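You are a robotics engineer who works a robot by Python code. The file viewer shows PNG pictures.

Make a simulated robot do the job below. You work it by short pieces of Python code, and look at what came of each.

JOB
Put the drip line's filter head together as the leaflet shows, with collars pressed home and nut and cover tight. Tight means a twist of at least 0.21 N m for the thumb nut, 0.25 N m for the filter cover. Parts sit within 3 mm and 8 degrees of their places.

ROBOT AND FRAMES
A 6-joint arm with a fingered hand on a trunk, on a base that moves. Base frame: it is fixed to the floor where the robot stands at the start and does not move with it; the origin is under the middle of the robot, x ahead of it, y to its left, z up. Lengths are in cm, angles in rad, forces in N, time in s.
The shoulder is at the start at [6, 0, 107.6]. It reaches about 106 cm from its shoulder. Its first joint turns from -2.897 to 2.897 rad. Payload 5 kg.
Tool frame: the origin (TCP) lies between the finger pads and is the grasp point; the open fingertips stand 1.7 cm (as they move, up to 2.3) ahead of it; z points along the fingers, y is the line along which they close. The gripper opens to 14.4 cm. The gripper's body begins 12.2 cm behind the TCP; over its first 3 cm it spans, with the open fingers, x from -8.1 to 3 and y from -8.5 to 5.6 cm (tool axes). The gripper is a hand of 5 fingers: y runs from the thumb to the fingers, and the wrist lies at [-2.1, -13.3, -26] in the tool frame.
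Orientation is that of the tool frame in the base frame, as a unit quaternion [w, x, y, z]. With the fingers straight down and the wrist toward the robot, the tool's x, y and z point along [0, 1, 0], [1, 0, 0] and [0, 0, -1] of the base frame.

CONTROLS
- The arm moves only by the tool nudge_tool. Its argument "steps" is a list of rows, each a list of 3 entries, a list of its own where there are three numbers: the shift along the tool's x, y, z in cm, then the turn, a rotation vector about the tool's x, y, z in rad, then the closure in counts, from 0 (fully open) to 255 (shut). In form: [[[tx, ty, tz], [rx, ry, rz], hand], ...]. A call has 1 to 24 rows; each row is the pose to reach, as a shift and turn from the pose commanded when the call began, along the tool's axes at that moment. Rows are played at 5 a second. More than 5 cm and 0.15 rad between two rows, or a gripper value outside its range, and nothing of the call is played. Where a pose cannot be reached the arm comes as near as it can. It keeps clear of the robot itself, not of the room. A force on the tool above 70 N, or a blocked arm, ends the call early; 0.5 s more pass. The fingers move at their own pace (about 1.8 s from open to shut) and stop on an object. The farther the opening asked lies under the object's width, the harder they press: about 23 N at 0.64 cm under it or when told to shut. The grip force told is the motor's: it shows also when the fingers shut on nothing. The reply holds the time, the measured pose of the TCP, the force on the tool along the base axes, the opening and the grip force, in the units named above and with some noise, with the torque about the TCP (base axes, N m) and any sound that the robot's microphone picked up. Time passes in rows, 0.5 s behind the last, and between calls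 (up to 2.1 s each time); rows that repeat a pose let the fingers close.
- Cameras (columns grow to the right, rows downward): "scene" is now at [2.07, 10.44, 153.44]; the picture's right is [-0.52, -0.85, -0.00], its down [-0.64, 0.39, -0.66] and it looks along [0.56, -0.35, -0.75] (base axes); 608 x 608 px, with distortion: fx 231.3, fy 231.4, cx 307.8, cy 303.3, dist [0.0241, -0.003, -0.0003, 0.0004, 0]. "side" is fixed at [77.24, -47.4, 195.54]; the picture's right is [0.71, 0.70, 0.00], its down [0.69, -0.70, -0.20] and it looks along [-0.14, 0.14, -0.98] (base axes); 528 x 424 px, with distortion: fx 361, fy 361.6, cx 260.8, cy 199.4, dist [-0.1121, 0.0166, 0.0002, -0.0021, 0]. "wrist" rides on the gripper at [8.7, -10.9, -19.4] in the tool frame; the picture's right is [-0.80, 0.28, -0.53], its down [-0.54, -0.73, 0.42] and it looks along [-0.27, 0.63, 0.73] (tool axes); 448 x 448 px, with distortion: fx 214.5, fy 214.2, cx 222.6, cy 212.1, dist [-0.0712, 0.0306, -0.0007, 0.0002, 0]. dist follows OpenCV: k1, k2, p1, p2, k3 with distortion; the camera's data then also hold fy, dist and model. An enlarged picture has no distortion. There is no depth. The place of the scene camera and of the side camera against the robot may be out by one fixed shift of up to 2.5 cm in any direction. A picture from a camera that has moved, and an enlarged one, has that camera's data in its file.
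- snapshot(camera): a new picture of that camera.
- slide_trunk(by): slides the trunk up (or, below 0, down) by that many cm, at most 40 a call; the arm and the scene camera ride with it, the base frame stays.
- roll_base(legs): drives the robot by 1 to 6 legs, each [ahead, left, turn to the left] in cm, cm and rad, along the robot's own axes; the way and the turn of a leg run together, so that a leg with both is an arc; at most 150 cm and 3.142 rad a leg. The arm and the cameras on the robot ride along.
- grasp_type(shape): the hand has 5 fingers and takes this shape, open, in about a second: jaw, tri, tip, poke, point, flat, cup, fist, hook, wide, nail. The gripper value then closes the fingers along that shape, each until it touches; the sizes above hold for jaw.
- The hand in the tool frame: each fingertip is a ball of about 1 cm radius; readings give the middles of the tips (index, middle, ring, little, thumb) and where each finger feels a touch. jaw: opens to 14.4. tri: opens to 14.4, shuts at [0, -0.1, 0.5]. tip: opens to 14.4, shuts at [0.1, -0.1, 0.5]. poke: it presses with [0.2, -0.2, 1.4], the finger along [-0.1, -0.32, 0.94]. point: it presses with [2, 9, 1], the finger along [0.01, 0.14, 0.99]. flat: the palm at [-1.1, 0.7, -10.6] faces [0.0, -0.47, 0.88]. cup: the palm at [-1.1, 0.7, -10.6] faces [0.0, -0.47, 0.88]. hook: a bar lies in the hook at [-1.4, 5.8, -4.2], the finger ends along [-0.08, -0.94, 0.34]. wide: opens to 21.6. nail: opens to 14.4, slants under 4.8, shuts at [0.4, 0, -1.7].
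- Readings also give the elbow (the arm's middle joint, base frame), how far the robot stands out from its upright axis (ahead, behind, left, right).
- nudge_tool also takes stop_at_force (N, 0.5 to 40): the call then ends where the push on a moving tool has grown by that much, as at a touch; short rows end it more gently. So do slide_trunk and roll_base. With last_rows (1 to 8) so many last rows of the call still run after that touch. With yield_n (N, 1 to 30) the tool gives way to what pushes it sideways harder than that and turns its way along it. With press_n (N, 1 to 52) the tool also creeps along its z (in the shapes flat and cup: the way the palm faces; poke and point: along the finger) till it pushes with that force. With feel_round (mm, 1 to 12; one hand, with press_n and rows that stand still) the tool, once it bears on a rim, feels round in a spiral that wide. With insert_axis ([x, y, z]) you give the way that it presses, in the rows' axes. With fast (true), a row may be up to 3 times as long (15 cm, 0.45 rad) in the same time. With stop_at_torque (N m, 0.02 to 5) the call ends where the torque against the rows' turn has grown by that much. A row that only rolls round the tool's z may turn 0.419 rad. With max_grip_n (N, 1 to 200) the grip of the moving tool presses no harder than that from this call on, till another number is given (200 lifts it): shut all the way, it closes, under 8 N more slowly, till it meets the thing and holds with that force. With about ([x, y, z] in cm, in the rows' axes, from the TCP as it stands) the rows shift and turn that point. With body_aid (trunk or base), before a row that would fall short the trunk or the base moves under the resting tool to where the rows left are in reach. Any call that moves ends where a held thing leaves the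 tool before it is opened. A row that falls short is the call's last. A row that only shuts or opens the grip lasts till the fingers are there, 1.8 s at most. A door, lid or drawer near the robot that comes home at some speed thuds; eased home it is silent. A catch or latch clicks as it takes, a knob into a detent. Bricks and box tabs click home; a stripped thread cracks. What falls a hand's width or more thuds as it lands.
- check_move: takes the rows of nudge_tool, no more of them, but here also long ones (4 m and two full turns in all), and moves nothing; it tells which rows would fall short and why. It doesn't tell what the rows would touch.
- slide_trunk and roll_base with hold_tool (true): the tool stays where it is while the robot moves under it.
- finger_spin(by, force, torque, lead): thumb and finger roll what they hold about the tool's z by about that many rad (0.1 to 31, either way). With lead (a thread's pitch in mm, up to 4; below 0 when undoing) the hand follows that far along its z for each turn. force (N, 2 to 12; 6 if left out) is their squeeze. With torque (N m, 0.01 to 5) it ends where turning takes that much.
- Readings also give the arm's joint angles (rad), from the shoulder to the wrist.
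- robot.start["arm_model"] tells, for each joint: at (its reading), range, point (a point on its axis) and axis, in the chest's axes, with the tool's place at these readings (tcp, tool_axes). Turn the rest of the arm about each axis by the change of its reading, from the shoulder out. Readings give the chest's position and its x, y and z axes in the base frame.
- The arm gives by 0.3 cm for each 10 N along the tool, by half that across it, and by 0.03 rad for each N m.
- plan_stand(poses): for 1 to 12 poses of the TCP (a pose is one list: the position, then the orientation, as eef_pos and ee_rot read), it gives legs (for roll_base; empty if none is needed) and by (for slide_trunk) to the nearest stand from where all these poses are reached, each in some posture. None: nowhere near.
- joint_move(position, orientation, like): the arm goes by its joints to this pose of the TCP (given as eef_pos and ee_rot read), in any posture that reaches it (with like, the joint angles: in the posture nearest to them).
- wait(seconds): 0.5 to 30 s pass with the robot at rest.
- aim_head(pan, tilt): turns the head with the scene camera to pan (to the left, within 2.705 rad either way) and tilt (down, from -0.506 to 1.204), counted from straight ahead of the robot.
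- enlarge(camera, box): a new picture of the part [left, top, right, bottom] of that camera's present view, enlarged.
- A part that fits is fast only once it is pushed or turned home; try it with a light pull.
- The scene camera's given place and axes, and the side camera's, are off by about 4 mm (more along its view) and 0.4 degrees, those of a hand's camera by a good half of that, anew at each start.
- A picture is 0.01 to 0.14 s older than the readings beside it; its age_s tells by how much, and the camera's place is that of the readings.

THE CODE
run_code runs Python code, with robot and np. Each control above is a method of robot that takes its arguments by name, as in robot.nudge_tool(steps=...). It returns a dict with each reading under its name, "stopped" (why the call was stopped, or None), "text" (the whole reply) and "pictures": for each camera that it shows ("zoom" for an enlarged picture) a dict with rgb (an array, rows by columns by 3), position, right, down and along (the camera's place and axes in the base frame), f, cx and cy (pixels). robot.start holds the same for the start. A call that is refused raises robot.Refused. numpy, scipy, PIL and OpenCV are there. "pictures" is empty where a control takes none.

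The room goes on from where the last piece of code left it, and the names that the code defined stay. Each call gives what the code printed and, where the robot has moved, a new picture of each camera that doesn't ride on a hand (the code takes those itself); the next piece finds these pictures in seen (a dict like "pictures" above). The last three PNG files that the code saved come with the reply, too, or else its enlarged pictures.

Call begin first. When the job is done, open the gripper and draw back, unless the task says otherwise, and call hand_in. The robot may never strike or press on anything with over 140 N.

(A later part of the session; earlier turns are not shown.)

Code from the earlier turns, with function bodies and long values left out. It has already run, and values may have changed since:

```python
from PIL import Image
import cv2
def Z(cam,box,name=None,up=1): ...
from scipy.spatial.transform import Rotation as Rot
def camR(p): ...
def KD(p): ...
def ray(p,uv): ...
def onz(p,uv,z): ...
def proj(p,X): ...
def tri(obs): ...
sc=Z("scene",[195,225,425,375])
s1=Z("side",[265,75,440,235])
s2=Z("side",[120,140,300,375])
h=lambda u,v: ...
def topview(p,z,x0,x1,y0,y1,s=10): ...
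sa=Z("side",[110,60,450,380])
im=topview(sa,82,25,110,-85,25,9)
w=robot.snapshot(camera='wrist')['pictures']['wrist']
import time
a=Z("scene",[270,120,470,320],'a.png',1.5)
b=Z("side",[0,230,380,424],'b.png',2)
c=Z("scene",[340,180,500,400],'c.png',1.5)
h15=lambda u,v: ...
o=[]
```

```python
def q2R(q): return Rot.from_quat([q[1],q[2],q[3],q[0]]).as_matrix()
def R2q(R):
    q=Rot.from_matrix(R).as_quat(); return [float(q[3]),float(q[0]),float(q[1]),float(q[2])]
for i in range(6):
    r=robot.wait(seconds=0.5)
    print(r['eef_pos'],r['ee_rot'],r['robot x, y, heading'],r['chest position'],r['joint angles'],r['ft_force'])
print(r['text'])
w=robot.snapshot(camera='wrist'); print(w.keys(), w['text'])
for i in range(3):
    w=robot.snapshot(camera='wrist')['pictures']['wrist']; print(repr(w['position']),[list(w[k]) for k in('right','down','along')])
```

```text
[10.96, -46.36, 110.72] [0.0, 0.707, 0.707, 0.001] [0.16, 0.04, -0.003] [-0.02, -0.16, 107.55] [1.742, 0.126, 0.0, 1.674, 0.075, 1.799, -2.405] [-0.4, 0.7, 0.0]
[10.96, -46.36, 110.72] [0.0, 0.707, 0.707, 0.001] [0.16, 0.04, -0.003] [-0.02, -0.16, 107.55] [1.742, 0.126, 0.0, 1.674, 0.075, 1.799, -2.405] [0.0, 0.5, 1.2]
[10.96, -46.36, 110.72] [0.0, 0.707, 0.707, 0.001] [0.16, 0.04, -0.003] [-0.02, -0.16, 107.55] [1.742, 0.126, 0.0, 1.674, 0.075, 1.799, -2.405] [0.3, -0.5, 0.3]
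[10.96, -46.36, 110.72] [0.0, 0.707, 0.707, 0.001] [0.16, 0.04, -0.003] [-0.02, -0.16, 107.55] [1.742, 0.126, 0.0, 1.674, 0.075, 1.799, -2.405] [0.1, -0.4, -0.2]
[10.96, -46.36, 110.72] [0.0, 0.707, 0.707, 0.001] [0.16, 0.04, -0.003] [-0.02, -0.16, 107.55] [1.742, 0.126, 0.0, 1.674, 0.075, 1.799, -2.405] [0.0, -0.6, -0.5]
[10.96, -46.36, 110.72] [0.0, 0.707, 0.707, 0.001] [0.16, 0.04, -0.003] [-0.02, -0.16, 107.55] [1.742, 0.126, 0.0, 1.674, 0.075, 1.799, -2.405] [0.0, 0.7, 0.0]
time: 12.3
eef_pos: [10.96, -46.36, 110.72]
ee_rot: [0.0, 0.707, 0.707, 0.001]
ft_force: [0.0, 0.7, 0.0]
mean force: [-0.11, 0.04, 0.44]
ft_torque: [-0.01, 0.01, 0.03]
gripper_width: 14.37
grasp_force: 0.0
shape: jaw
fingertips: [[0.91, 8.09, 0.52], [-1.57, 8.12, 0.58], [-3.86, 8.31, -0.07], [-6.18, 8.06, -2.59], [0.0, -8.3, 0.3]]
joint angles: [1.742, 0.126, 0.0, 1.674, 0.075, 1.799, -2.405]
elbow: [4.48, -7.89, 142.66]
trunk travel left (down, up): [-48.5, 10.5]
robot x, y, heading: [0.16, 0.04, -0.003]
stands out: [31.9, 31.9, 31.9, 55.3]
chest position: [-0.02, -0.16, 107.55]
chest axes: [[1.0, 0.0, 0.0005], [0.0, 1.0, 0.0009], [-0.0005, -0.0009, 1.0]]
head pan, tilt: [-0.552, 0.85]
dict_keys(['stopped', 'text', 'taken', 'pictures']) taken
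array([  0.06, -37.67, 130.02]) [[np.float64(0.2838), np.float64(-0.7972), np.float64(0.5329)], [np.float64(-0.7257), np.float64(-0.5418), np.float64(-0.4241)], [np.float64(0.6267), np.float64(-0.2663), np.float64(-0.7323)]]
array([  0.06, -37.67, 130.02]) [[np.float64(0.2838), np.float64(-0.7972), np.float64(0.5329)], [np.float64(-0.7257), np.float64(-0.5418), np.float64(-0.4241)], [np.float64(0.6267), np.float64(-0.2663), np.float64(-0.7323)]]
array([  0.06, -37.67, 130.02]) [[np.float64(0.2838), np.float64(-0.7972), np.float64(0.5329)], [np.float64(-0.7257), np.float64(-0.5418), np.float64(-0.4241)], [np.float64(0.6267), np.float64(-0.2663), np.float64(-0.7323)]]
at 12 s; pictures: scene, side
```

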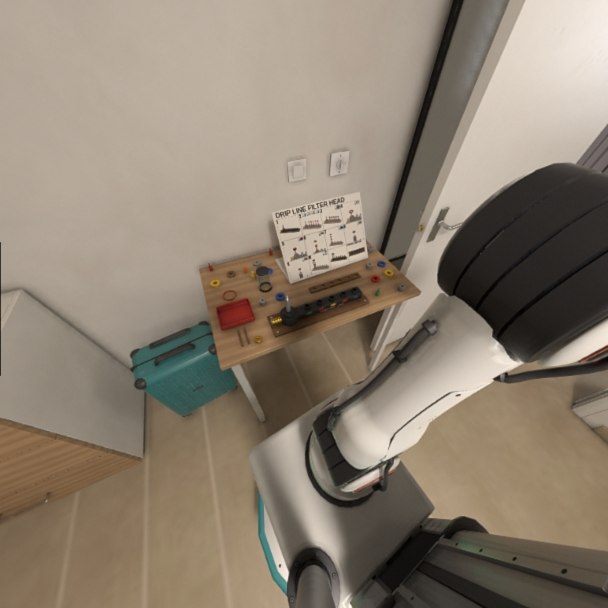

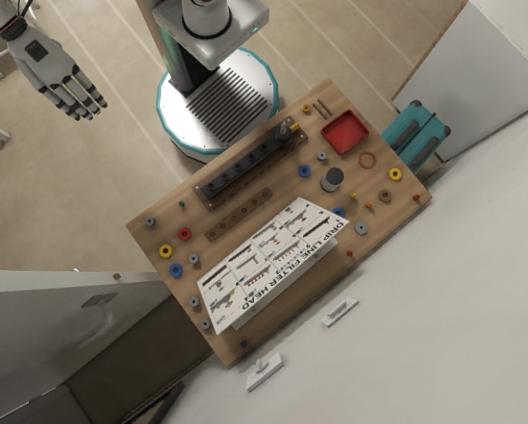

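```python
AM=robot.start['arm_model']
JI=[0,1,3,4,5,6]
J0=np.array(AM['at']);JP=np.array(AM['point']);JA=np.array(AM['axis']);JR=np.array(AM['range'])
def rotm(a,t):
    a=a/np.linalg.norm(a);K=np.array([[0,-a[2],a[1]],[a[2],0,-a[0]],[-a[1],a[0],0]]);return np.eye(3)+np.sin(t)*K+(1-np.cos(t))*K@K
def fk(q):
    R=np.eye(3);t=np.zeros(3);pts={}
    for i in JI:
        pts[i]=R@JP[i]+t
        Ri=rotm(JA[i],q[i]-J0[i]);t=R@(JP[i]-Ri@JP[i])+t;R=R@Ri
    return R@np.array(AM['tcp'])+t,R@np.array(AM['tool_axes']).T,pts
from scipy.optimize import least_squares
def ik(p,R,q0,chest=None):
    cp,cR=chest if chest is not None else chestpose()
    pl=cR.T@(np.array(p)-cp);Rl=cR.T@R
    def f(x):
        q=np.zeros(7);q[JI]=x;a,b,_=fk(q)
        return np.r_[(a-pl),30*Rot.from_matrix(b@Rl.T).as_rotvec()]
    x0=np.clip(np.array(q0)[JI],JR[JI,0]+1e-4,JR[JI,1]-1e-4)
    s=least_squares(f,x0,bounds=(JR[JI,0],JR[JI,1]));q=np.zeros(7);q[JI]=s.x
    return q,np.linalg.norm(s.fun)
S={'r':r,'g':0}
def upd(r):
    if 'eef_pos' in r: S['r']=r
    return r
def chestpose(): return np.array(S['r']['chest position']),np.array(S['r']['chest axes']).T
def P(): return np.array(S['r']['eef_pos'],float)
def RR(): return q2R(S['r']['ee_rot'])
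def Q(): return np.array(S['r']['joint angles'])
def st(r=None,tips=False):
    r=r or S['r']
    print('t',r['time'],'p',r['eef_pos'],'q',r['ee_rot'],'F',r.get('mean force',r['ft_force']),'T',r['ft_torque'],'w',r['gripper_width'],'gf',r['grasp_force'],'stop',r['stopped'])
    known={'stopped','text','time','eef_pos','ee_rot','ft_force','ft_torque','gripper_width','grasp_force','shape','fingertips','joint angles','elbow','trunk travel left (down, up)','robot x, y, heading','stands out','chest position','chest axes','head pan, tilt','pictures','mean force'}
    ex={k:v for k,v in r.items() if k not in known}
    if ex: print('   ',ex)
    if tips: print('    tips',r['fingertips'],'J',r['joint angles'])
def rows_to(wps,g=None,dl=3.0,da=0.11,p0=None,R0=None):
    p0=P() if p0 is None else p0;R0=RR() if R0 is None else R0
    g=S['g'] if g is None else g
    rows=[];pa,Ra=p0,R0
    for pb,Rb in wps:
        pb=np.array(pb,float);Rb=Ra if Rb is None else Rb
        rv=Rot.from_matrix(Ra.T@Rb).as_rotvec()
        n=max(1,int(np.ceil(max(np.linalg.norm(pb-pa)/dl,np.linalg.norm(rv)/da))))
        for i in range(1,n+1):
            rows.append((pa+(pb-pa)*i/n,Ra@Rot.from_rotvec(rv*i/n).as_matrix()))
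        pa,Ra=pb,Rb
    return rows
def rel(rows,p0,R0,g): return [[(R0.T@(p-p0)).tolist(),Rot.from_matrix(R0.T@R).as_rotvec().tolist(),float(g)] for p,R in rows]
def check(wps):
    rows=rows_to(wps,dl=15,da=0.5)
    return robot.check_move(steps=rel(rows,P(),RR(),S['g']))['text']
def path(wps,g=None,dl=3.0,da=0.11,**kw):
    if g is not None: S['g']=g
    p0,R0=P(),RR();rows=rows_to(wps,dl=dl,da=da)
    while rows:
        ch,rows=rows[:24],rows[24:]
        r=upd(robot.nudge_tool(steps=rel(ch,p0,R0,S['g']),**kw))
        if r['stopped']: print('STOPPED',r['stopped']);return r
        p0,R0=ch[-1]
    return r
def go(p,R=None,g=None,**kw): return path([(p,R)],g,**kw)
def grip(g,n=1,**kw):
    S['g']=g;return upd(robot.nudge_tool(steps=[[[0,0,0],[0,0,0],float(g)]]*n,**kw))
def wait(s=0.5): return upd(robot.wait(seconds=s))
def Rz(a): return rotm(np.array([0,0,1.]),a)
R0=np.array([[0,1,0],[1,0,0],[0,0,-1.]]).T
TH=np.radians(-7.49);U=Rz(TH)[:,0];V=Rz(TH)[:,1];ZZ=np.array([0,0,1.])
def Rdown(yawdeg): return Rz(np.radians(yawdeg))@R0   # yaw of tool y against base x
def snap(cam='wrist',name=None,up=2):
    p=robot.snapshot(camera=cam)['pictures'][cam]
    if name: Image.fromarray(p['rgb']).resize((p['rgb'].shape[1]*up,p['rgb'].shape[0]*up),Image.LANCZOS).save(name)
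    return p
print(ik(P(),RR(),Q()))
for p in [(30,-45,112),(45,-35,112),(50,-20,108),(52,-12,100),(50,-20,88)]:
    print(p,[ik(p,Rdown(y),Q()) for y in (0,)])
print(check([((40,-42,112),R0),((48,-25,110),R0)]))
```

```text
(array([ 1.743,  0.126,  0.   ,  1.672,  0.075,  1.802, -2.407]), np.float64(2.3020876996182824e-14))
(30, -45, 112) [(array([ 1.348,  0.096,  0.   ,  1.677,  0.218,  1.517, -1.959]), np.float64(1.627490263137077e-13))]
(45, -35, 112) [(array([ 0.966,  0.007,  0.   ,  1.779,  0.273,  1.225, -1.534]), np.float64(5.431213249435464e-13))]
(50, -20, 108) [(array([ 0.624, -0.179,  0.   ,  2.067,  0.287,  0.906, -1.153]), np.float64(4.4914840026861055e-14))]
(52, -12, 100) [(array([ 0.407, -0.165,  0.   ,  2.259,  0.372,  0.579, -0.945]), np.float64(3.091451271004926e-14))]
(50, -20, 88) [(array([ 0.624,  0.11 ,  0.   ,  2.312,  1.031,  0.458, -1.754]), np.float64(1.1011910299919602e-11))]
every row is in reach
fingertips at the last pose, as now bent (base frame): [[56.1, -24.0, 109.4], [56.2, -26.5, 109.3], [56.3, -28.8, 109.9], [56.0, -31.0, 112.5], [39.7, -24.9, 109.6]]
at 12 s; pictures: scene, side
```

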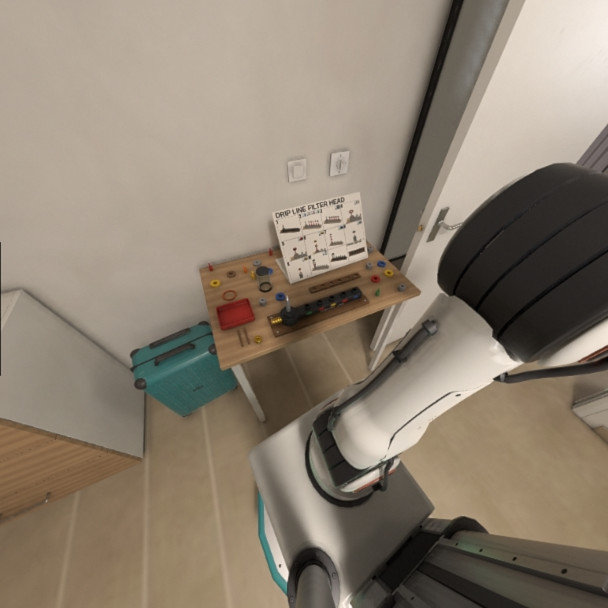

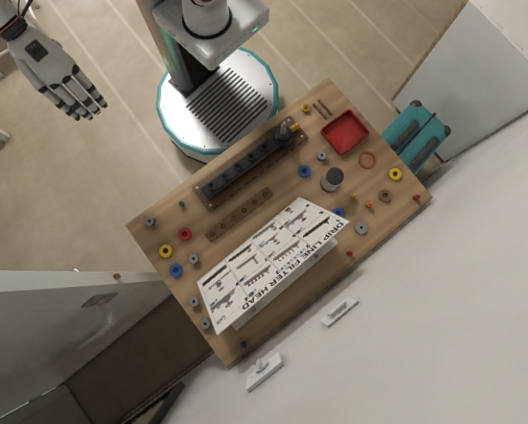

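```python
r=path([((36,-42,112),R0),((46,-32,110),R0)]);st(r,True)
r=upd(robot.grasp_type(shape='tip'));st(r,True)
for g in (0,60,120,160,200,230,255):
    r=grip(g,2);print(g,r['gripper_width'],r['grasp_force'],r['fingertips'])
r=grip(200,2)
w=snap('wrist','a.png')
s=snap('scene');uv=proj(s,P()+[0,0,8]);print(uv)
Z('scene',[uv[0]-70,uv[1]-70,uv[0]+70,uv[1]+70],'b.png')
s=snap('side');uv=proj(s,P()+[0,0,8]);print(uv)
_=Z('side',[uv[0]-80,uv[1]-70,uv[0]+80,uv[1]+70],'c.png',1.5)
```

```text
t 16.0 p [46.09, -32.03, 109.97] q [-0.001, 0.707, 0.707, 0.0] F [0.0, 0.2, 0.3] T [0.0, -0.01, 0.01] w 14.36 gf 0.0 stop None
    {"joints allow a turn about the tool's z of": [3.142, -1.222]}
    tips [[0.91, 8.09, 0.52], [-1.57, 8.12, 0.58], [-3.86, 8.31, -0.07], [-6.18, 8.06, -2.59], [0.0, -8.3, 0.3]] J [0.908, -0.033, 0.0, 1.871, 0.305, 1.134, -1.485]
t 16.9 p [46.08, -32.04, 109.99] q [0.0, 0.707, 0.707, 0.0] F [-0.3, -0.8, 0.4] T [-0.04, -0.06, 0.02] w 13.55 gf 0.0 stop None
    tips [[0.03, 8.04, 0.37], [-1.27, -0.52, -6.55], [-3.56, -1.1, -7.18], [-5.14, -1.33, -8.06], [0.0, -8.3, 0.3]] J [0.908, -0.035, 0.0, 1.871, 0.305, 1.133, -1.484]
0 13.55 0.0 [[0.03, 8.04, 0.37], [-1.3, -0.49, -6.7], [-3.49, -1.01, -7.83], [-5.21, -1.08, -8.79], [0.0, -8.3, 0.3]]
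60 11.05 0.0 [[-0.01, 6.36, 0.56], [-1.3, -0.49, -6.7], [-3.53, -0.92, -7.89], [-5.12, -1.23, -8.8], [-0.02, -6.58, 0.43]]
120 7.6 0.1 [[0.0, 4.76, 0.58], [-1.3, -0.49, -6.7], [-3.43, -0.98, -7.75], [-5.13, -1.17, -8.76], [0.02, -4.79, 0.46]]
160 5.55 0.0 [[0.01, 3.71, 0.62], [-1.22, -0.53, -6.69], [-3.48, -1.12, -7.79], [-5.21, -1.21, -8.7], [-0.05, -3.85, 0.46]]
200 3.04 0.1 [[0.03, 2.49, 0.61], [-1.22, -0.53, -6.69], [-3.55, -0.92, -7.86], [-5.17, -1.17, -8.65], [-0.01, -2.64, 0.37]]
230 1.28 0.0 [[0.22, 1.2, 0.48], [-1.13, -0.58, -6.95], [-3.55, -1.03, -8.08], [-5.02, -1.04, -8.85], [0.09, -1.54, 0.32]]
255 0.0 23.0 [[0.37, 0.58, 0.61], [-1.23, -0.63, -7.54], [-3.5, -0.97, -8.46], [-5.13, -1.06, -9.39], [0.02, -0.81, 0.41]]
[354.55  227.721]
[211.462 125.963]
at 27 s; pictures: scene, side, a.png, b.png, c.png
```

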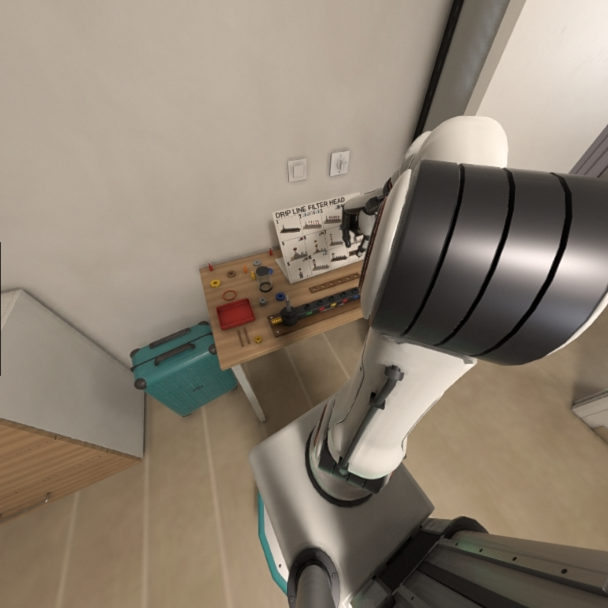

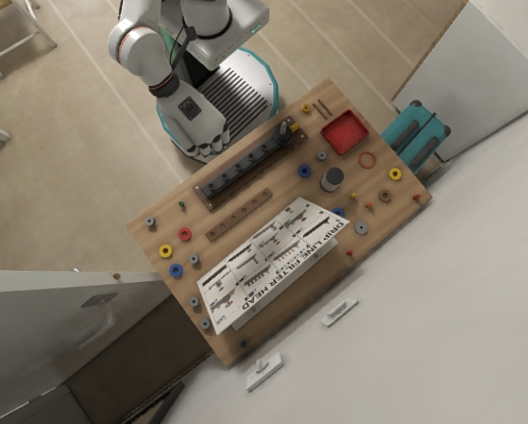

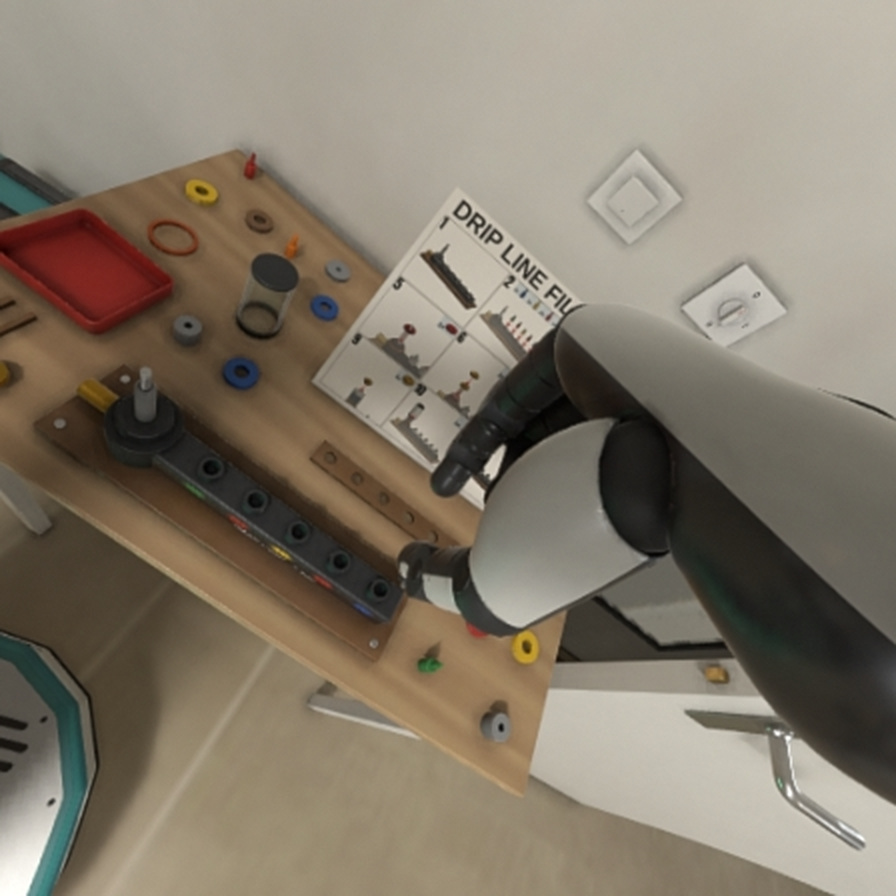

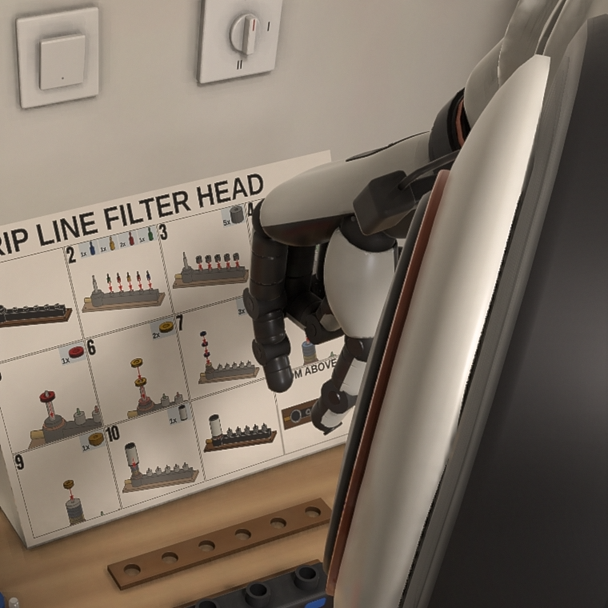

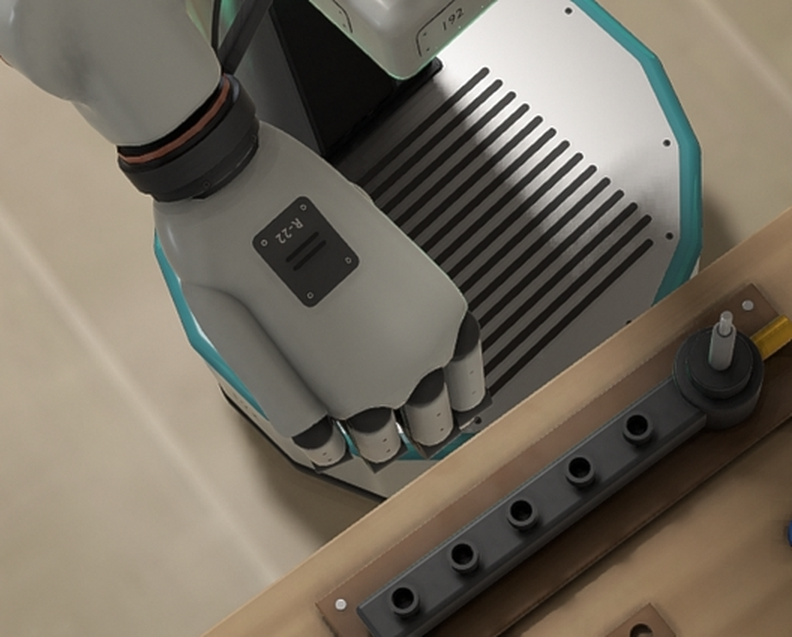

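```python
def ZP(cam,X,half,name=None,up=1,base=None):
    b=base if base is not None else robot.snapshot(camera=cam)['pictures'][cam]
    uv=proj(b,X);H,W=b['rgb'].shape[:2]
    hx=half*W/H
    cx=min(max(uv[0],hx),W-hx);cy=min(max(uv[1],half),H-half)
    return Z(cam,[round(cx-hx),round(cy-half),round(cx+hx),round(cy+half)],name,up)
t=time.time()
wa=Z('wrist',[15,170,135,290],'a.png',2)
wb=Z('wrist',[140,245,270,375],'b.png',2)
print(time.time()-t)
wc=Z('wrist',[75,65,190,180],'c.png',2)
```

```text
2.6022047996520996
at 27 s; pictures: a.png, b.png, c.png
```

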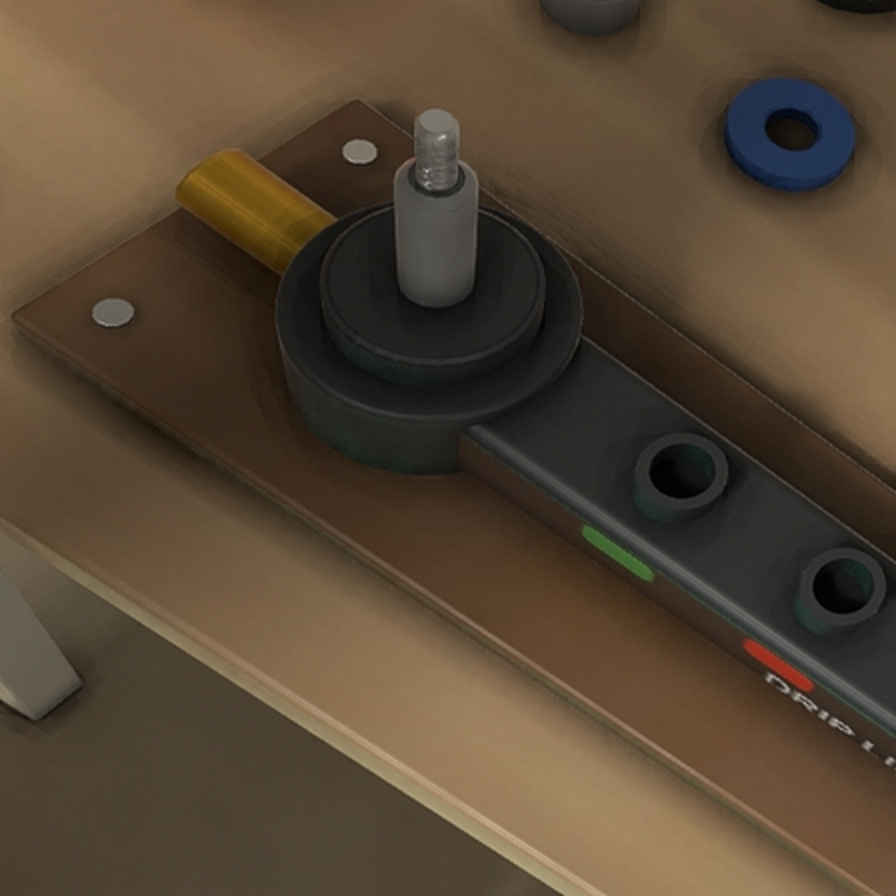

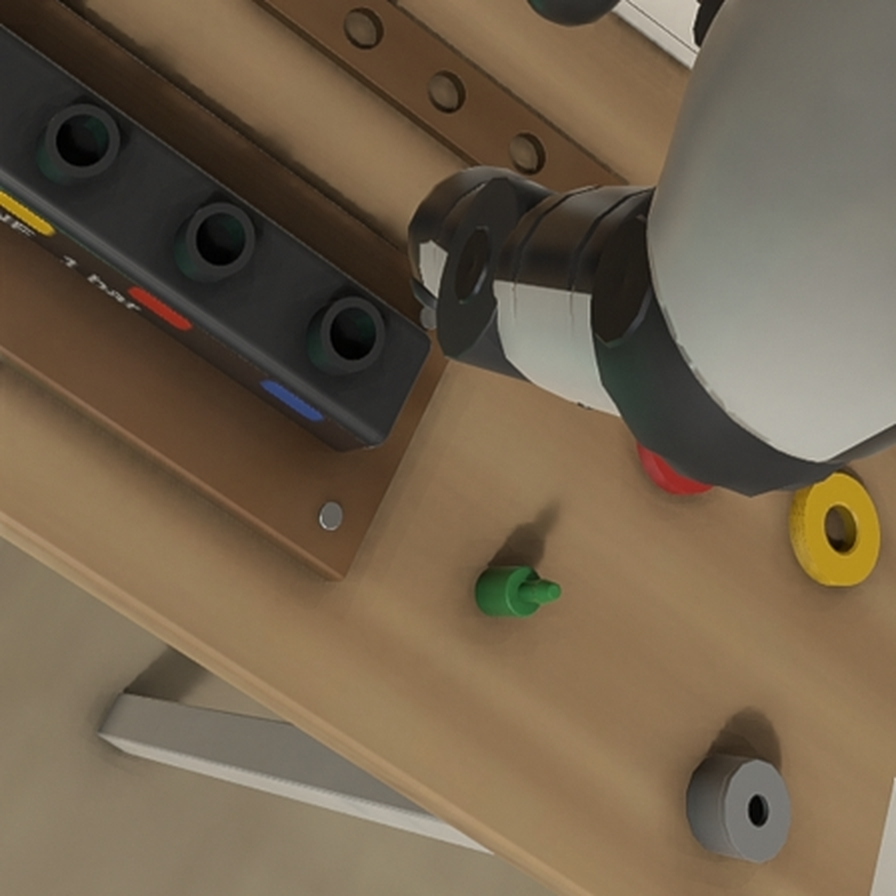

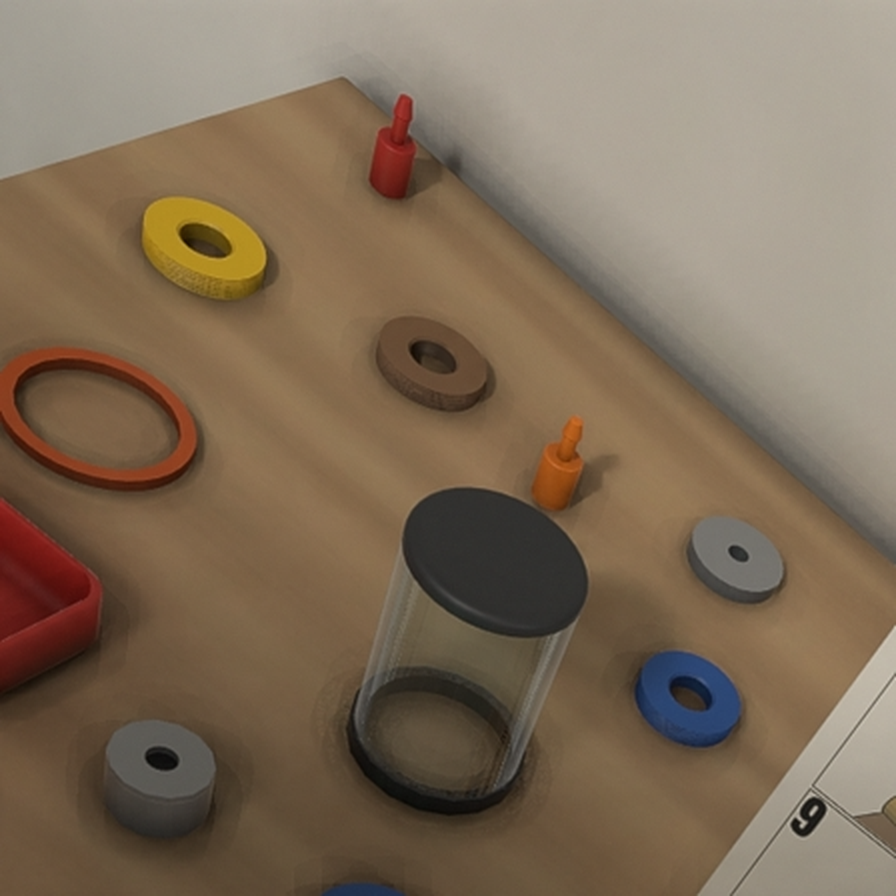

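```python
scr_side={'FL':(s1,h(182,257)),'BL':(s1,h(251,339)),'FR':(s2,h(490,170)),'BR':(s2,h(536,231))}
scr_sc={'FL':(217,388),'BL':(201,351),'FR':(451,306)}
for k in scr_sc: print(k,tri([scr_side[k],(sc,scr_sc[k])]))
for k in scr_side: print(k,onz(*scr_side[k],82.2))
for z in (80,81,82,83,84):
    A=onz(wa,h(113,313),z);B=onz(wa,h(360,152),z);C=onz(wb,h(330,516),z);print(z,A,B,C,np.linalg.norm(A-B),np.linalg.norm(A-C))
views=[((52,-30,108),0),((56,-20,110),40),((44,-36,106),-45),((50,-42,104),20),((50,-10,112),-20),((58,-30,108),70),((42,-25,108),-70)]
q=Q()
for p,y in views:
    q,e=ik(p,Rdown(y),q);print(p,y,q,round(e,3))
```

```text
FL (array([48.99 , -5.315, 82.845]), [0.114, 0.114])
BL (array([56.062, -6.247, 82.765]), [0.099, 0.099])
FR (array([ 43.9  , -42.957,  82.631]), [0.019, 0.019])
FL [48.772 -5.176 82.2  ]
BL [55.908 -6.13  82.2  ]
FR [ 43.787 -42.926  82.2  ]
BR [ 50.947 -43.899  82.2  ]
80 [49.783 -4.106 80.   ] [57.178 -5.053 80.   ] [ 44.714 -43.012  80.   ] 7.454588707688282 39.23449811794907
81 [49.488 -4.496 81.   ] [56.733 -5.424 81.   ] [ 44.521 -42.615  81.   ] 7.303869162445905 38.44124097848386
82 [49.193 -4.886 82.   ] [56.288 -5.795 82.   ] [ 44.328 -42.218  82.   ] 7.153149617203522 37.64798383901867
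83 [48.897 -5.276 83.   ] [55.843 -6.165 83.   ] [ 44.135 -41.821  83.   ] 7.0024300719611245 36.85472669955346
84 [48.602 -5.665 84.   ] [55.398 -6.536 84.   ] [ 43.942 -41.424  84.   ] 6.8517105267187475 36.061469560088256
(52, -30, 108) 0 [ 0.781  0.046  0.     1.832  0.322  1.01  -1.35 ] 0.0
(56, -20, 110) 40 [ 0.636  0.18   0.     1.622  0.24   1.476 -1.952] 0.0
(44, -36, 106) -45 [ 0.808 -0.13   0.     2.068 -0.139  0.646 -0.206] 0.0
(50, -42, 104) 20 [ 0.988  0.418  0.     1.45   0.278  1.414 -1.974] 0.0
(50, -10, 112) -20 [ 0.242 -0.38   0.     2.139 -0.321  0.863 -0.07 ] 0.0
(58, -30, 108) 70 [ 0.721  0.648  0.     1.002 -0.137  2.141 -2.66 ] 0.0
(42, -25, 108) -70 [ 0.426 -0.343  0.     2.208 -0.866  1.032  0.809] 0.0
at 27 s; pictures: none, as the robot has not moved
```

```python
def rect(p,C,half=3,s=50):
    n=int(2*half*s);a=(np.arange(n)-(n-1)/2)/s
    X,Y=np.meshgrid(C[0]-a,C[1]-a,indexing='ij')
    uv=proj(p,np.c_[X.ravel(),Y.ravel(),np.full(X.size,C[2])]).reshape(n,n,2).astype(np.float32)
    im=cv2.remap(p['rgb'],uv[...,0],uv[...,1],cv2.INTER_CUBIC)
    return im,(lambda col,row:np.array([C[0]-(row-(n-1)/2)/s,C[1]-(col-(n-1)/2)/s,C[2]]))
def findblob(p,C,half,fn,amin,amax,s=50):
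    im,f=rect(p,C,half,s);m=fn(im).astype(np.uint8)
    m=cv2.morphologyEx(m,cv2.MORPH_OPEN,np.ones((3,3),np.uint8))
    n,lab,stt,cen=cv2.connectedComponentsWithStats(m);best=None
    for i in range(1,n):
        A=stt[i,4]/s/s
        if amin<A<amax and 0.75<stt[i,2]/stt[i,3]<1.33 and stt[i,4]/(stt[i,2]*stt[i,3])>0.68:
            d=np.linalg.norm(cen[i]-im.shape[0]/2)
            if best is None or d<best[0]: best=(d,i)
    if best is None: return None,im,None
    i=best[1];im=im.copy();rr=np.sqrt(stt[i,4]/np.pi)
    cv2.circle(im,(int(round(cen[i][0])),int(round(cen[i][1]))),int(rr),(0,255,0),1)
    return f(*cen[i]),im,rr/s
def screwmask(im):
    x=cv2.GaussianBlur(im,(0,0),1.0).astype(float);b=x[...,2]
    n=b.shape[0];lo=np.median(b)
    grey=(x[...,0]-x[...,2])<0.22*x[...,0]
    hi=np.percentile(b[grey&(b>lo+25)],50) if (grey&(b>lo+25)).sum()>50 else 255
    return (b>(lo+hi)/2)&((x[...,0]-x[...,2])<0.35*x[...,0])
SCR={'FL':np.array([49.2,-4.9,82.]),'BL':np.array([56.3,-5.8,82.]),'FR':np.array([44.3,-42.2,82.]),'BR':np.array([51.4,-43.1,82.])}
CAL=[];tiles=[]
def calview():
    r=wait(0.5);b=snap('wrist');row=[]
    for k,C in SCR.items():
        uv=proj(b,C)
        im=np.zeros((150,150,3),np.uint8)
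        if 5<uv[0]<443 and 5<uv[1]<443 and (C-b['position'])@b['along']>0:
            z=ZP('wrist',C,30,base=b)
            X,im,rr=findblob(z,C,1.5,screwmask,0.25,0.9)
            if X is not None: CAL.append(dict(k=k,cam={a:v for a,v in z.items() if a!='rgb'},X=X,p=P(),R=RR()));print(k,X,round(rr,3),end=' | ')
        row.append(im)
    tiles.append(np.vstack(row));print()
    return b
fulls=[calview()]
for p,y in views:
    r=go(p,Rdown(y));
    if r['stopped']:break
    fulls.append(calview())
Image.fromarray(np.hstack(tiles)).save('a.png')
Image.fromarray(np.vstack([np.hstack([f['rgb'] for f in fulls[i:i+4]]) for i in (0,4)])).save('b.png')
```

```text
FL [49.213 -4.864 82.   ] 0.39 | BL [56.301 -5.788 82.   ] 0.401 | FR [ 44.338 -42.251  82.   ] 0.395 | BR [ 51.401 -43.158  82.   ] 0.334 | 
FL [49.26  -4.792 82.   ] 0.392 | BL [56.358 -5.708 82.   ] 0.394 | FR [ 44.383 -42.246  82.   ] 0.396 | BR [ 51.507 -43.184  82.   ] 0.392 | 
FL [49.21  -5.053 82.   ] 0.39 | BL [56.286 -5.972 82.   ] 0.393 | BR [ 51.389 -43.324  82.   ] 0.391 | 
FR [ 44.315 -42.237  82.   ] 0.4 | BR [ 51.413 -43.181  82.   ] 0.395 | 
FL [49.223 -5.075 82.   ] 0.392 | FR [ 44.288 -42.376  82.   ] 0.393 | BR [ 51.397 -43.318  82.   ] 0.391 | 
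FL [49.311 -4.504 82.   ] 0.39 | BL [56.411 -5.432 82.   ] 0.392 | FR [ 44.395 -42.056  82.   ] 0.403 | 
FL [49.313 -5.014 82.   ] 0.395 | BL [56.4   -5.912 82.   ] 0.397 | FR [ 44.454 -42.403  82.   ] 0.387 | BR [ 51.542 -43.334  82.   ] 0.39 | 
FR [ 44.466 -42.023  82.   ] 0.4 | BR [ 51.573 -42.953  82.   ] 0.394 |
at 53 s; pictures: scene, side, a.png, b.png
```

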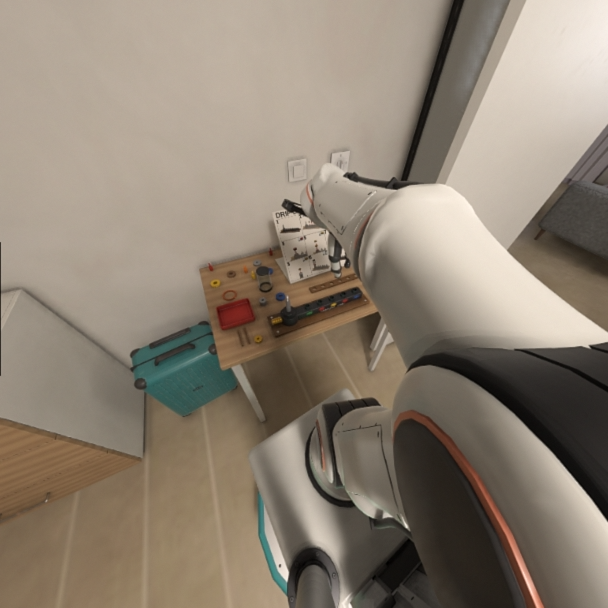

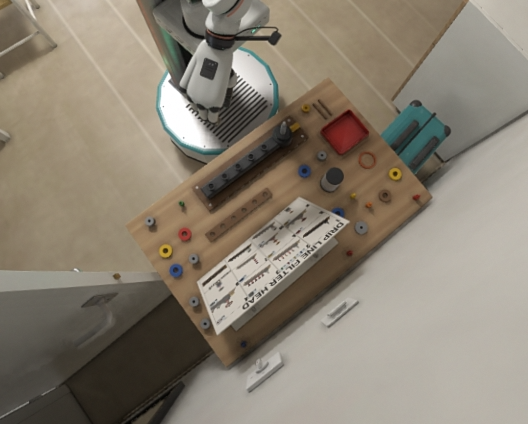

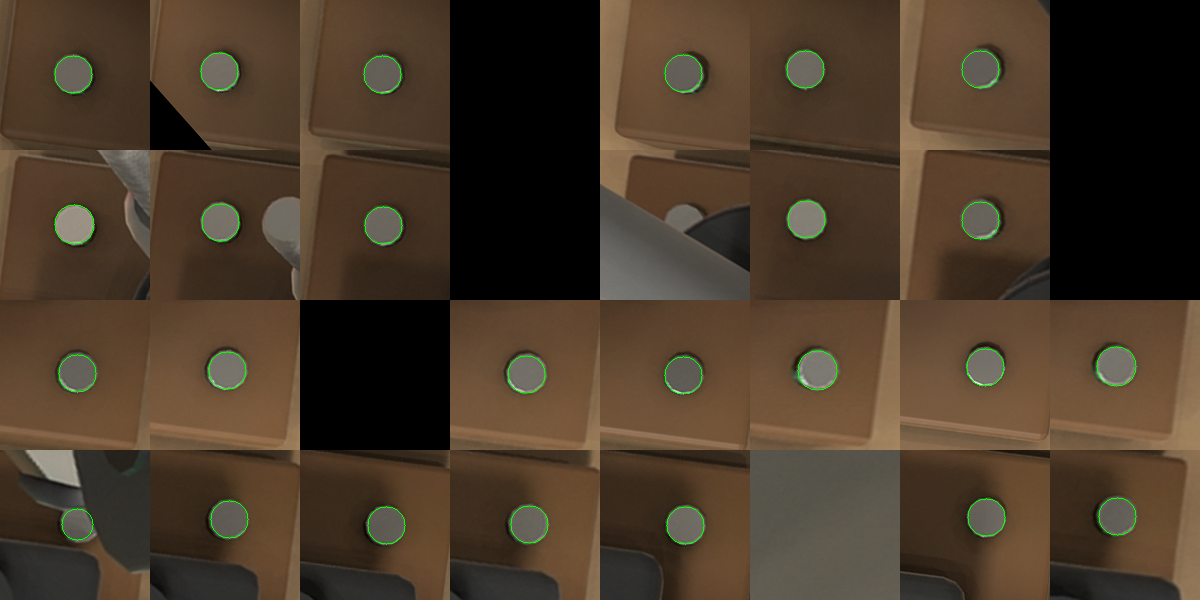

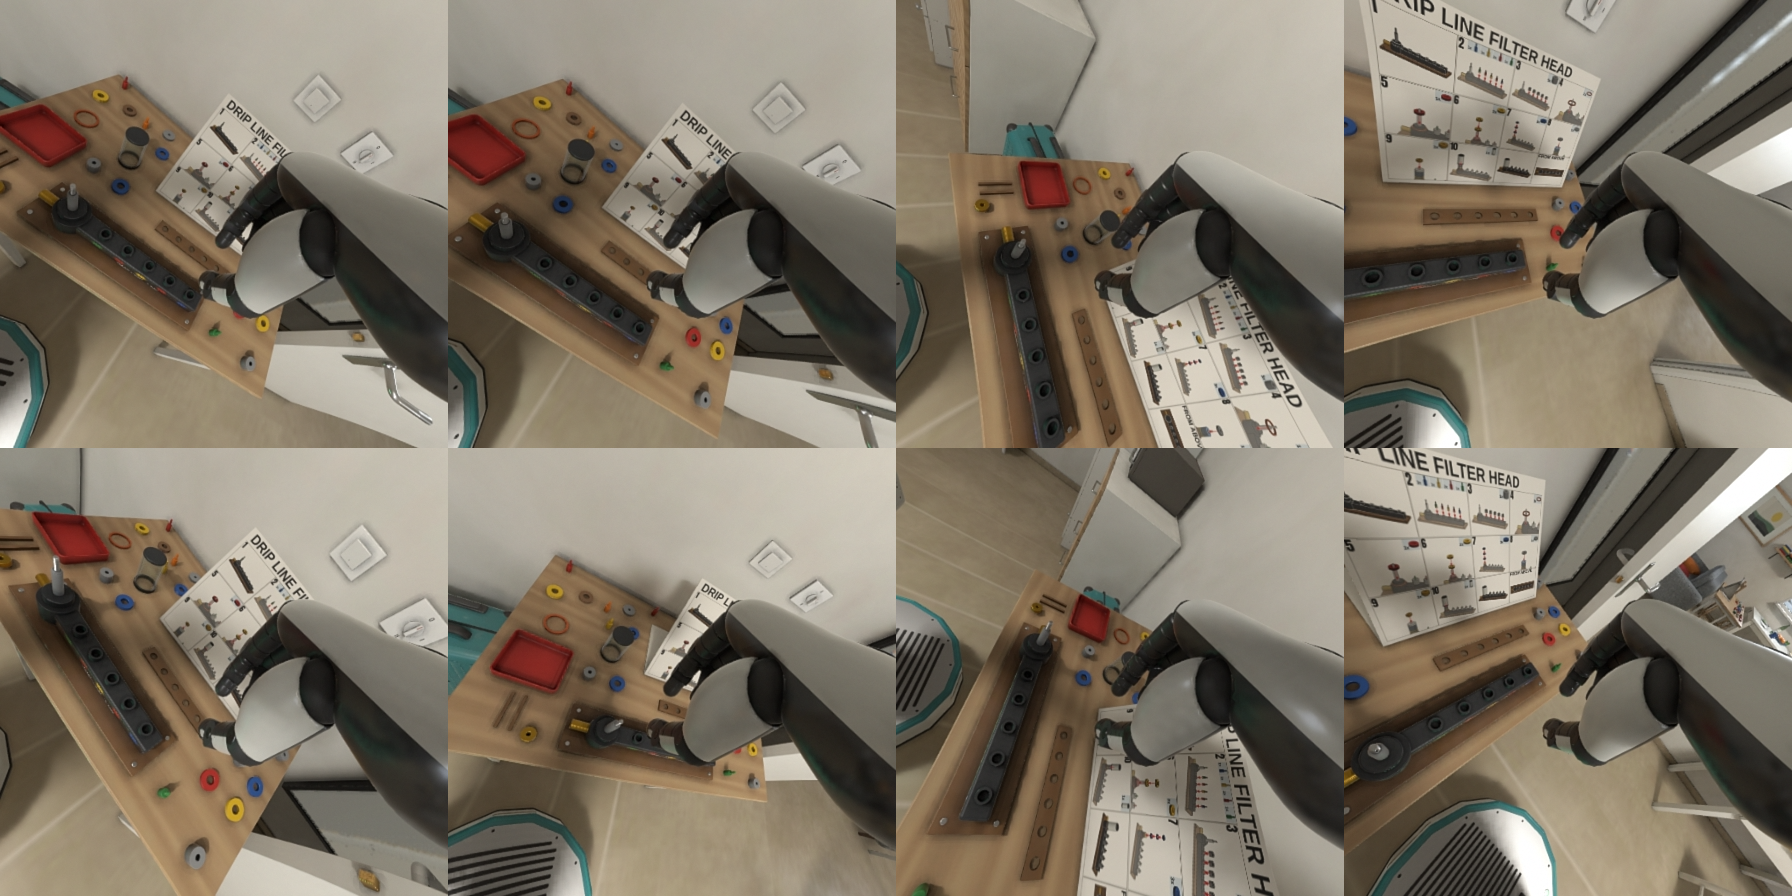

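```python
CAL=[c for i,c in enumerate(CAL) if i!=3]
def Rx(a): return rotm(np.array([1.,0,0]),np.radians(a))
def Ry(a): return rotm(np.array([0,1.,0]),np.radians(a))
views2=[((48,-36,100),Rdown(-25)@Rx(-25)),((56,-36,100),Rdown(0)@Rx(20)),((52,-38,98),Rdown(10)@Ry(25)),((52,-30,102),Rdown(10)@Ry(-25)),((54,-18,104),Rdown(15)@Ry(-20)@Rx(10))]
q=Q()
for p,R in views2:
    q,e=ik(p,R,q);print(p,q,round(e,3))
print(check(views2))
```

```text
(48, -36, 100) [ 0.954 -0.051  0.     2.372 -1.036 -0.571  1.02 ] 0.0
(56, -36, 100) [ 0.691  0.477  0.     1.388 -2.581 -1.242  2.708] 0.0
(52, -38, 98) [ 0.988  0.65   0.     1.328 -1.88  -1.61   2.352] 0.0
(52, -30, 102) [ 0.647 -0.07   0.     2.151 -2.432 -0.446  1.807] 0.0
(54, -18, 104) [ 0.368 -0.096  0.     2.057 -2.862 -0.705  2.538] 1.063
would fall short: row 2 (row 2: the arm can't take that pose from this posture; short by 5.4 cm and 0.332 rad; another posture of the arm reaches the last pose; with body_aid the robot looks for a place from which the rows are in reach)
fingertips at the last pose, as now bent (base frame): [[56.4, -17.9, 103.1], [54.3, -16.9, 110.8], [54.6, -18.7, 112.6], [54.9, -19.9, 114.2], [51.4, -18.8, 104.1]]
at 53 s; pictures: scene, side
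```

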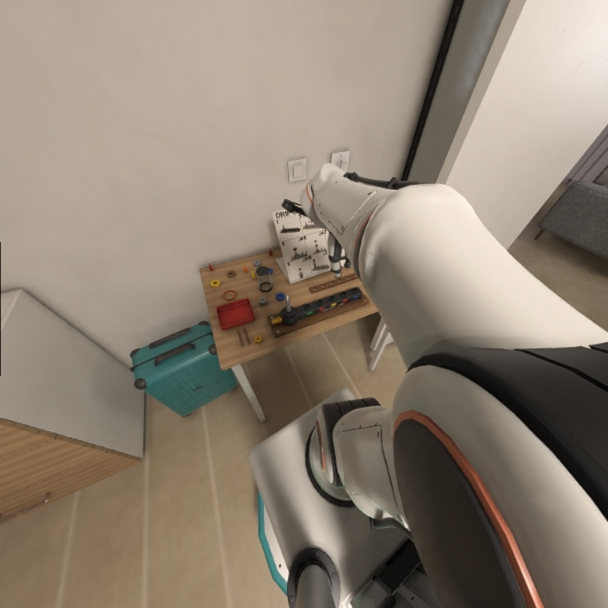

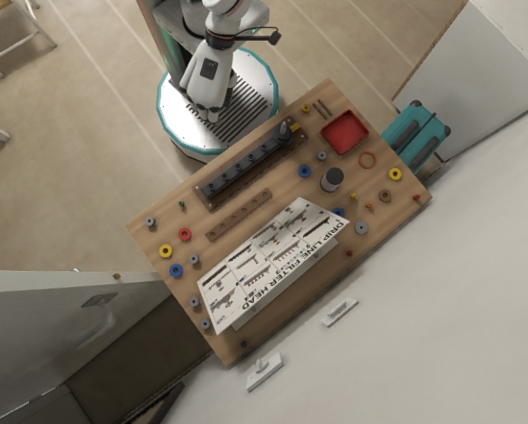

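```python
def trace(wps,q=None,p0=None,R0_=None,chest=None,verbose=True):
    q=Q() if q is None else q
    rows=rows_to(wps,dl=3,da=0.1,p0=p0,R0=R0_);qs=[q];emax=0
    for p,R in rows:
        q,e=ik(p,R,q,chest);qs.append(q);emax=max(emax,e)
    qs=np.array(qs);step=np.abs(np.diff(qs,axis=0)).max()
    marg=np.minimum(qs-JR[:,0],JR[:,1]-qs)[:,JI].min(0)
    if verbose: print('trace: err %.2f step %.2f minJ6 %.2f'%(emax,step,np.abs(qs[:,5]).min()),'margins',marg.round(2),'end',qs[-1].round(2))
    return emax<0.05 and step<0.6,qs
views2=[((48,-34,106),Rdown(0)),((52,-40,100),Rdown(30)@Rx(-20)),((56,-36,100),Rdown(0)@Rx(20)),((52,-38,98),Rdown(10)@Ry(25)),((52,-30,102),Rdown(30)@Ry(-20)),((54,-18,104),Rdown(20)@Ry(-15)@Rx(15))]
ok,qs=trace(views2);print(check(views2))
if ok:
    tiles=[]
    for p,R in views2:
        r=go(p,R)
        if r['stopped']:break
        fulls.append(calview())
    Image.fromarray(np.hstack(tiles)).save('a.png')
```

```text
trace: err 0.00 step 0.24 minJ6 0.68 margins [1.79 1.12 0.35 1.99 1.25 0.53] end [ 0.36 -0.02  0.    1.95 -0.14  0.88 -1.05]
every row is in reach
fingertips at the last pose, as now bent (base frame): [[56.3, -17.7, 102.9], [55.0, -17.3, 110.8], [55.5, -19.1, 112.5], [56.1, -20.4, 113.9], [51.5, -19.0, 104.4]]
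FR [ 44.404 -42.41   82.   ] 0.395 | BR [ 51.53  -43.355  82.   ] 0.391 | 
FL [48.975 -5.357 82.   ] 0.392 | FR [ 44.124 -42.388  82.   ] 0.387 | BR [ 51.173 -43.303  82.   ] 0.385 | 
BL [56.481 -5.722 82.   ] 0.392 | FR [ 44.563 -42.158  82.   ] 0.392 | 
FL [49.346 -5.384 82.   ] 0.392 | FR [ 44.329 -42.555  82.   ] 0.389 | BR [ 51.418 -43.523  82.   ] 0.39 | 
FL [49.021 -4.905 82.   ] 0.388 | BL [56.082 -5.806 82.   ] 0.404 | FR [ 44.191 -42.095  82.   ] 0.393 | 
FL [49.281 -4.658 82.   ] 0.389 | BL [56.355 -5.577 82.   ] 0.391 | FR [ 44.457 -42.001  82.   ] 0.397 | BR [ 51.545 -42.933  82.   ] 0.39 |
at 69 s; pictures: scene, side, a.png
```

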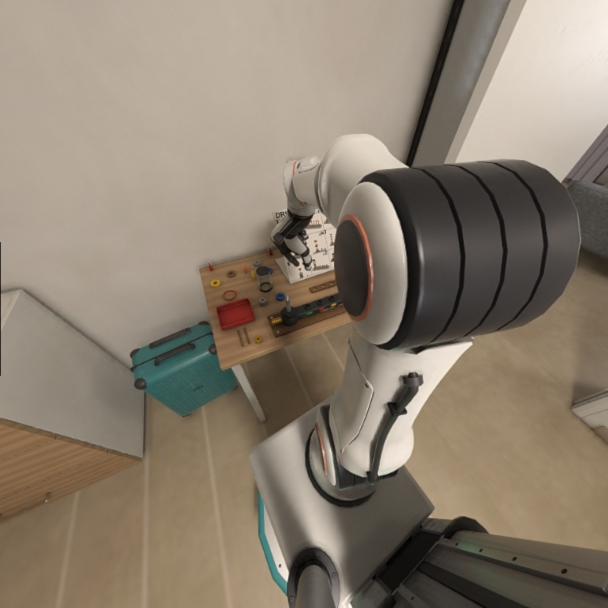

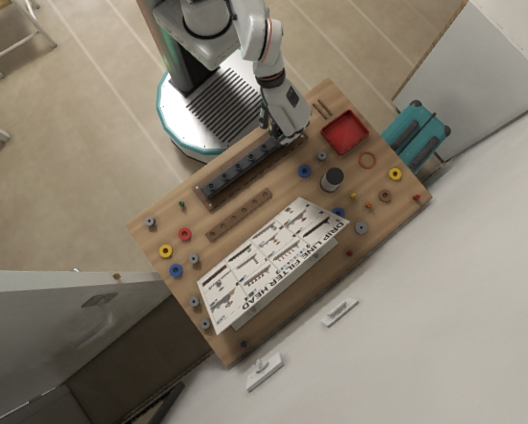

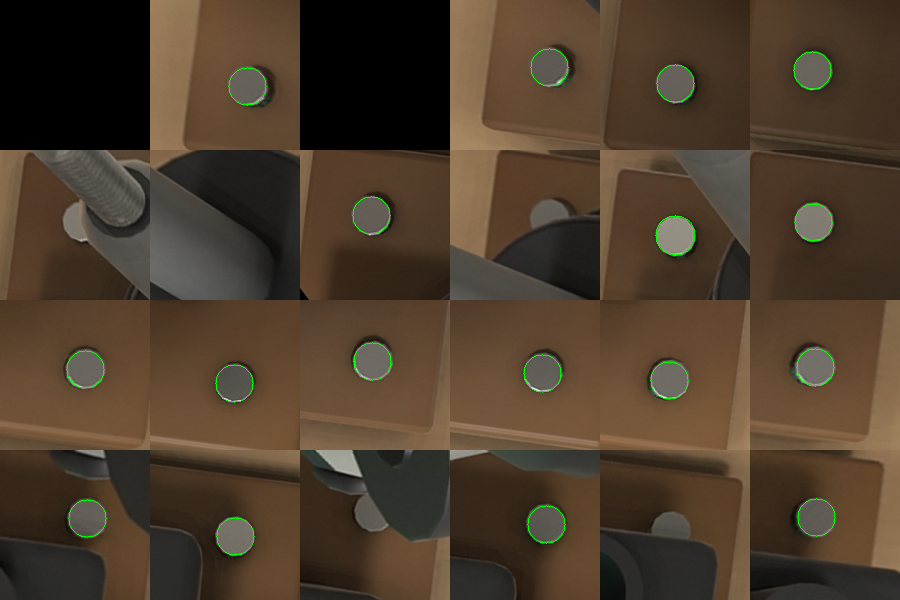

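```python
keys=list(SCR)
def corr(cam,x):
    R=camR(cam);c=dict(cam);R2=R@Rot.from_rotvec(x[3:6]).as_matrix()
    c['position']=np.array(cam['position'])+R@x[:3];c['right'],c['down'],c['along']=R2.T;return c
for c in CAL: c['uv']=proj(c['cam'],c['X'])
def res(x):
    o=[]
    for c in CAL:
        X=x[6+3*keys.index(c['k']):][:3];o_,d=ray(corr(c['cam'],x),c['uv']);e=X-o_;o+=list(e-d*(e@d))
    return np.r_[o,x[:3]*0.03/0.25,x[3:6]*0.03/0.005]
x0=np.r_[np.zeros(6),np.concatenate([SCR[k] for k in keys])]
s=least_squares(res,x0,loss='soft_l1',f_scale=0.05)
print(s.x[:3],np.degrees(s.x[3:6]));print(s.x[6:].reshape(4,3))
e=res(s.x)[:-6].reshape(-1,3);print(np.sqrt((e**2).sum(1)).round(2), np.sqrt((e**2).sum(1).mean()))
cov=np.linalg.inv(s.jac.T@s.jac)*0.03**2;print(np.sqrt(np.diag(cov))[:9])
# camera place in the tool frame, per view
for c in CAL[::5]: print(c['R'].T@(c['cam']['position']-c['p']))
```

```text
[-0.048  0.041  0.367] [-0.08  -0.125  0.022]
[[ 49.428  -4.688  81.18 ]
 [ 56.526  -5.643  81.302]
 [ 44.469 -42.398  81.298]
 [ 51.615 -43.362  81.322]]
[0.02 0.03 0.02 0.06 0.06 0.03 0.05 0.17 0.18 0.12 0.12 0.11 0.04 0.02 0.01 0.08 0.13 0.03 0.07 0.02 0.03 0.06 0.06 0.1  0.17 0.16 0.02 0.07 0.11 0.08 0.08
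 0.11 0.05 0.06 0.03 0.05 0.02 0.06 0.04 0.02 0.02] 0.08198213257877224
[0.059 0.055 0.052 0.001 0.001 0.001 0.023 0.035 0.056]
[  8.688 -10.958 -19.462]
[  8.705 -10.87  -19.615]
[  8.705 -10.807 -19.468]
[  8.837 -10.951 -19.632]
[  8.574 -10.905 -19.397]
[  8.563 -10.783 -19.478]
[  8.699 -10.867 -19.55 ]
[  8.717 -10.812 -19.342]
[  8.643 -10.733 -19.396]
at 69 s; pictures: none, as the robot has not moved
```

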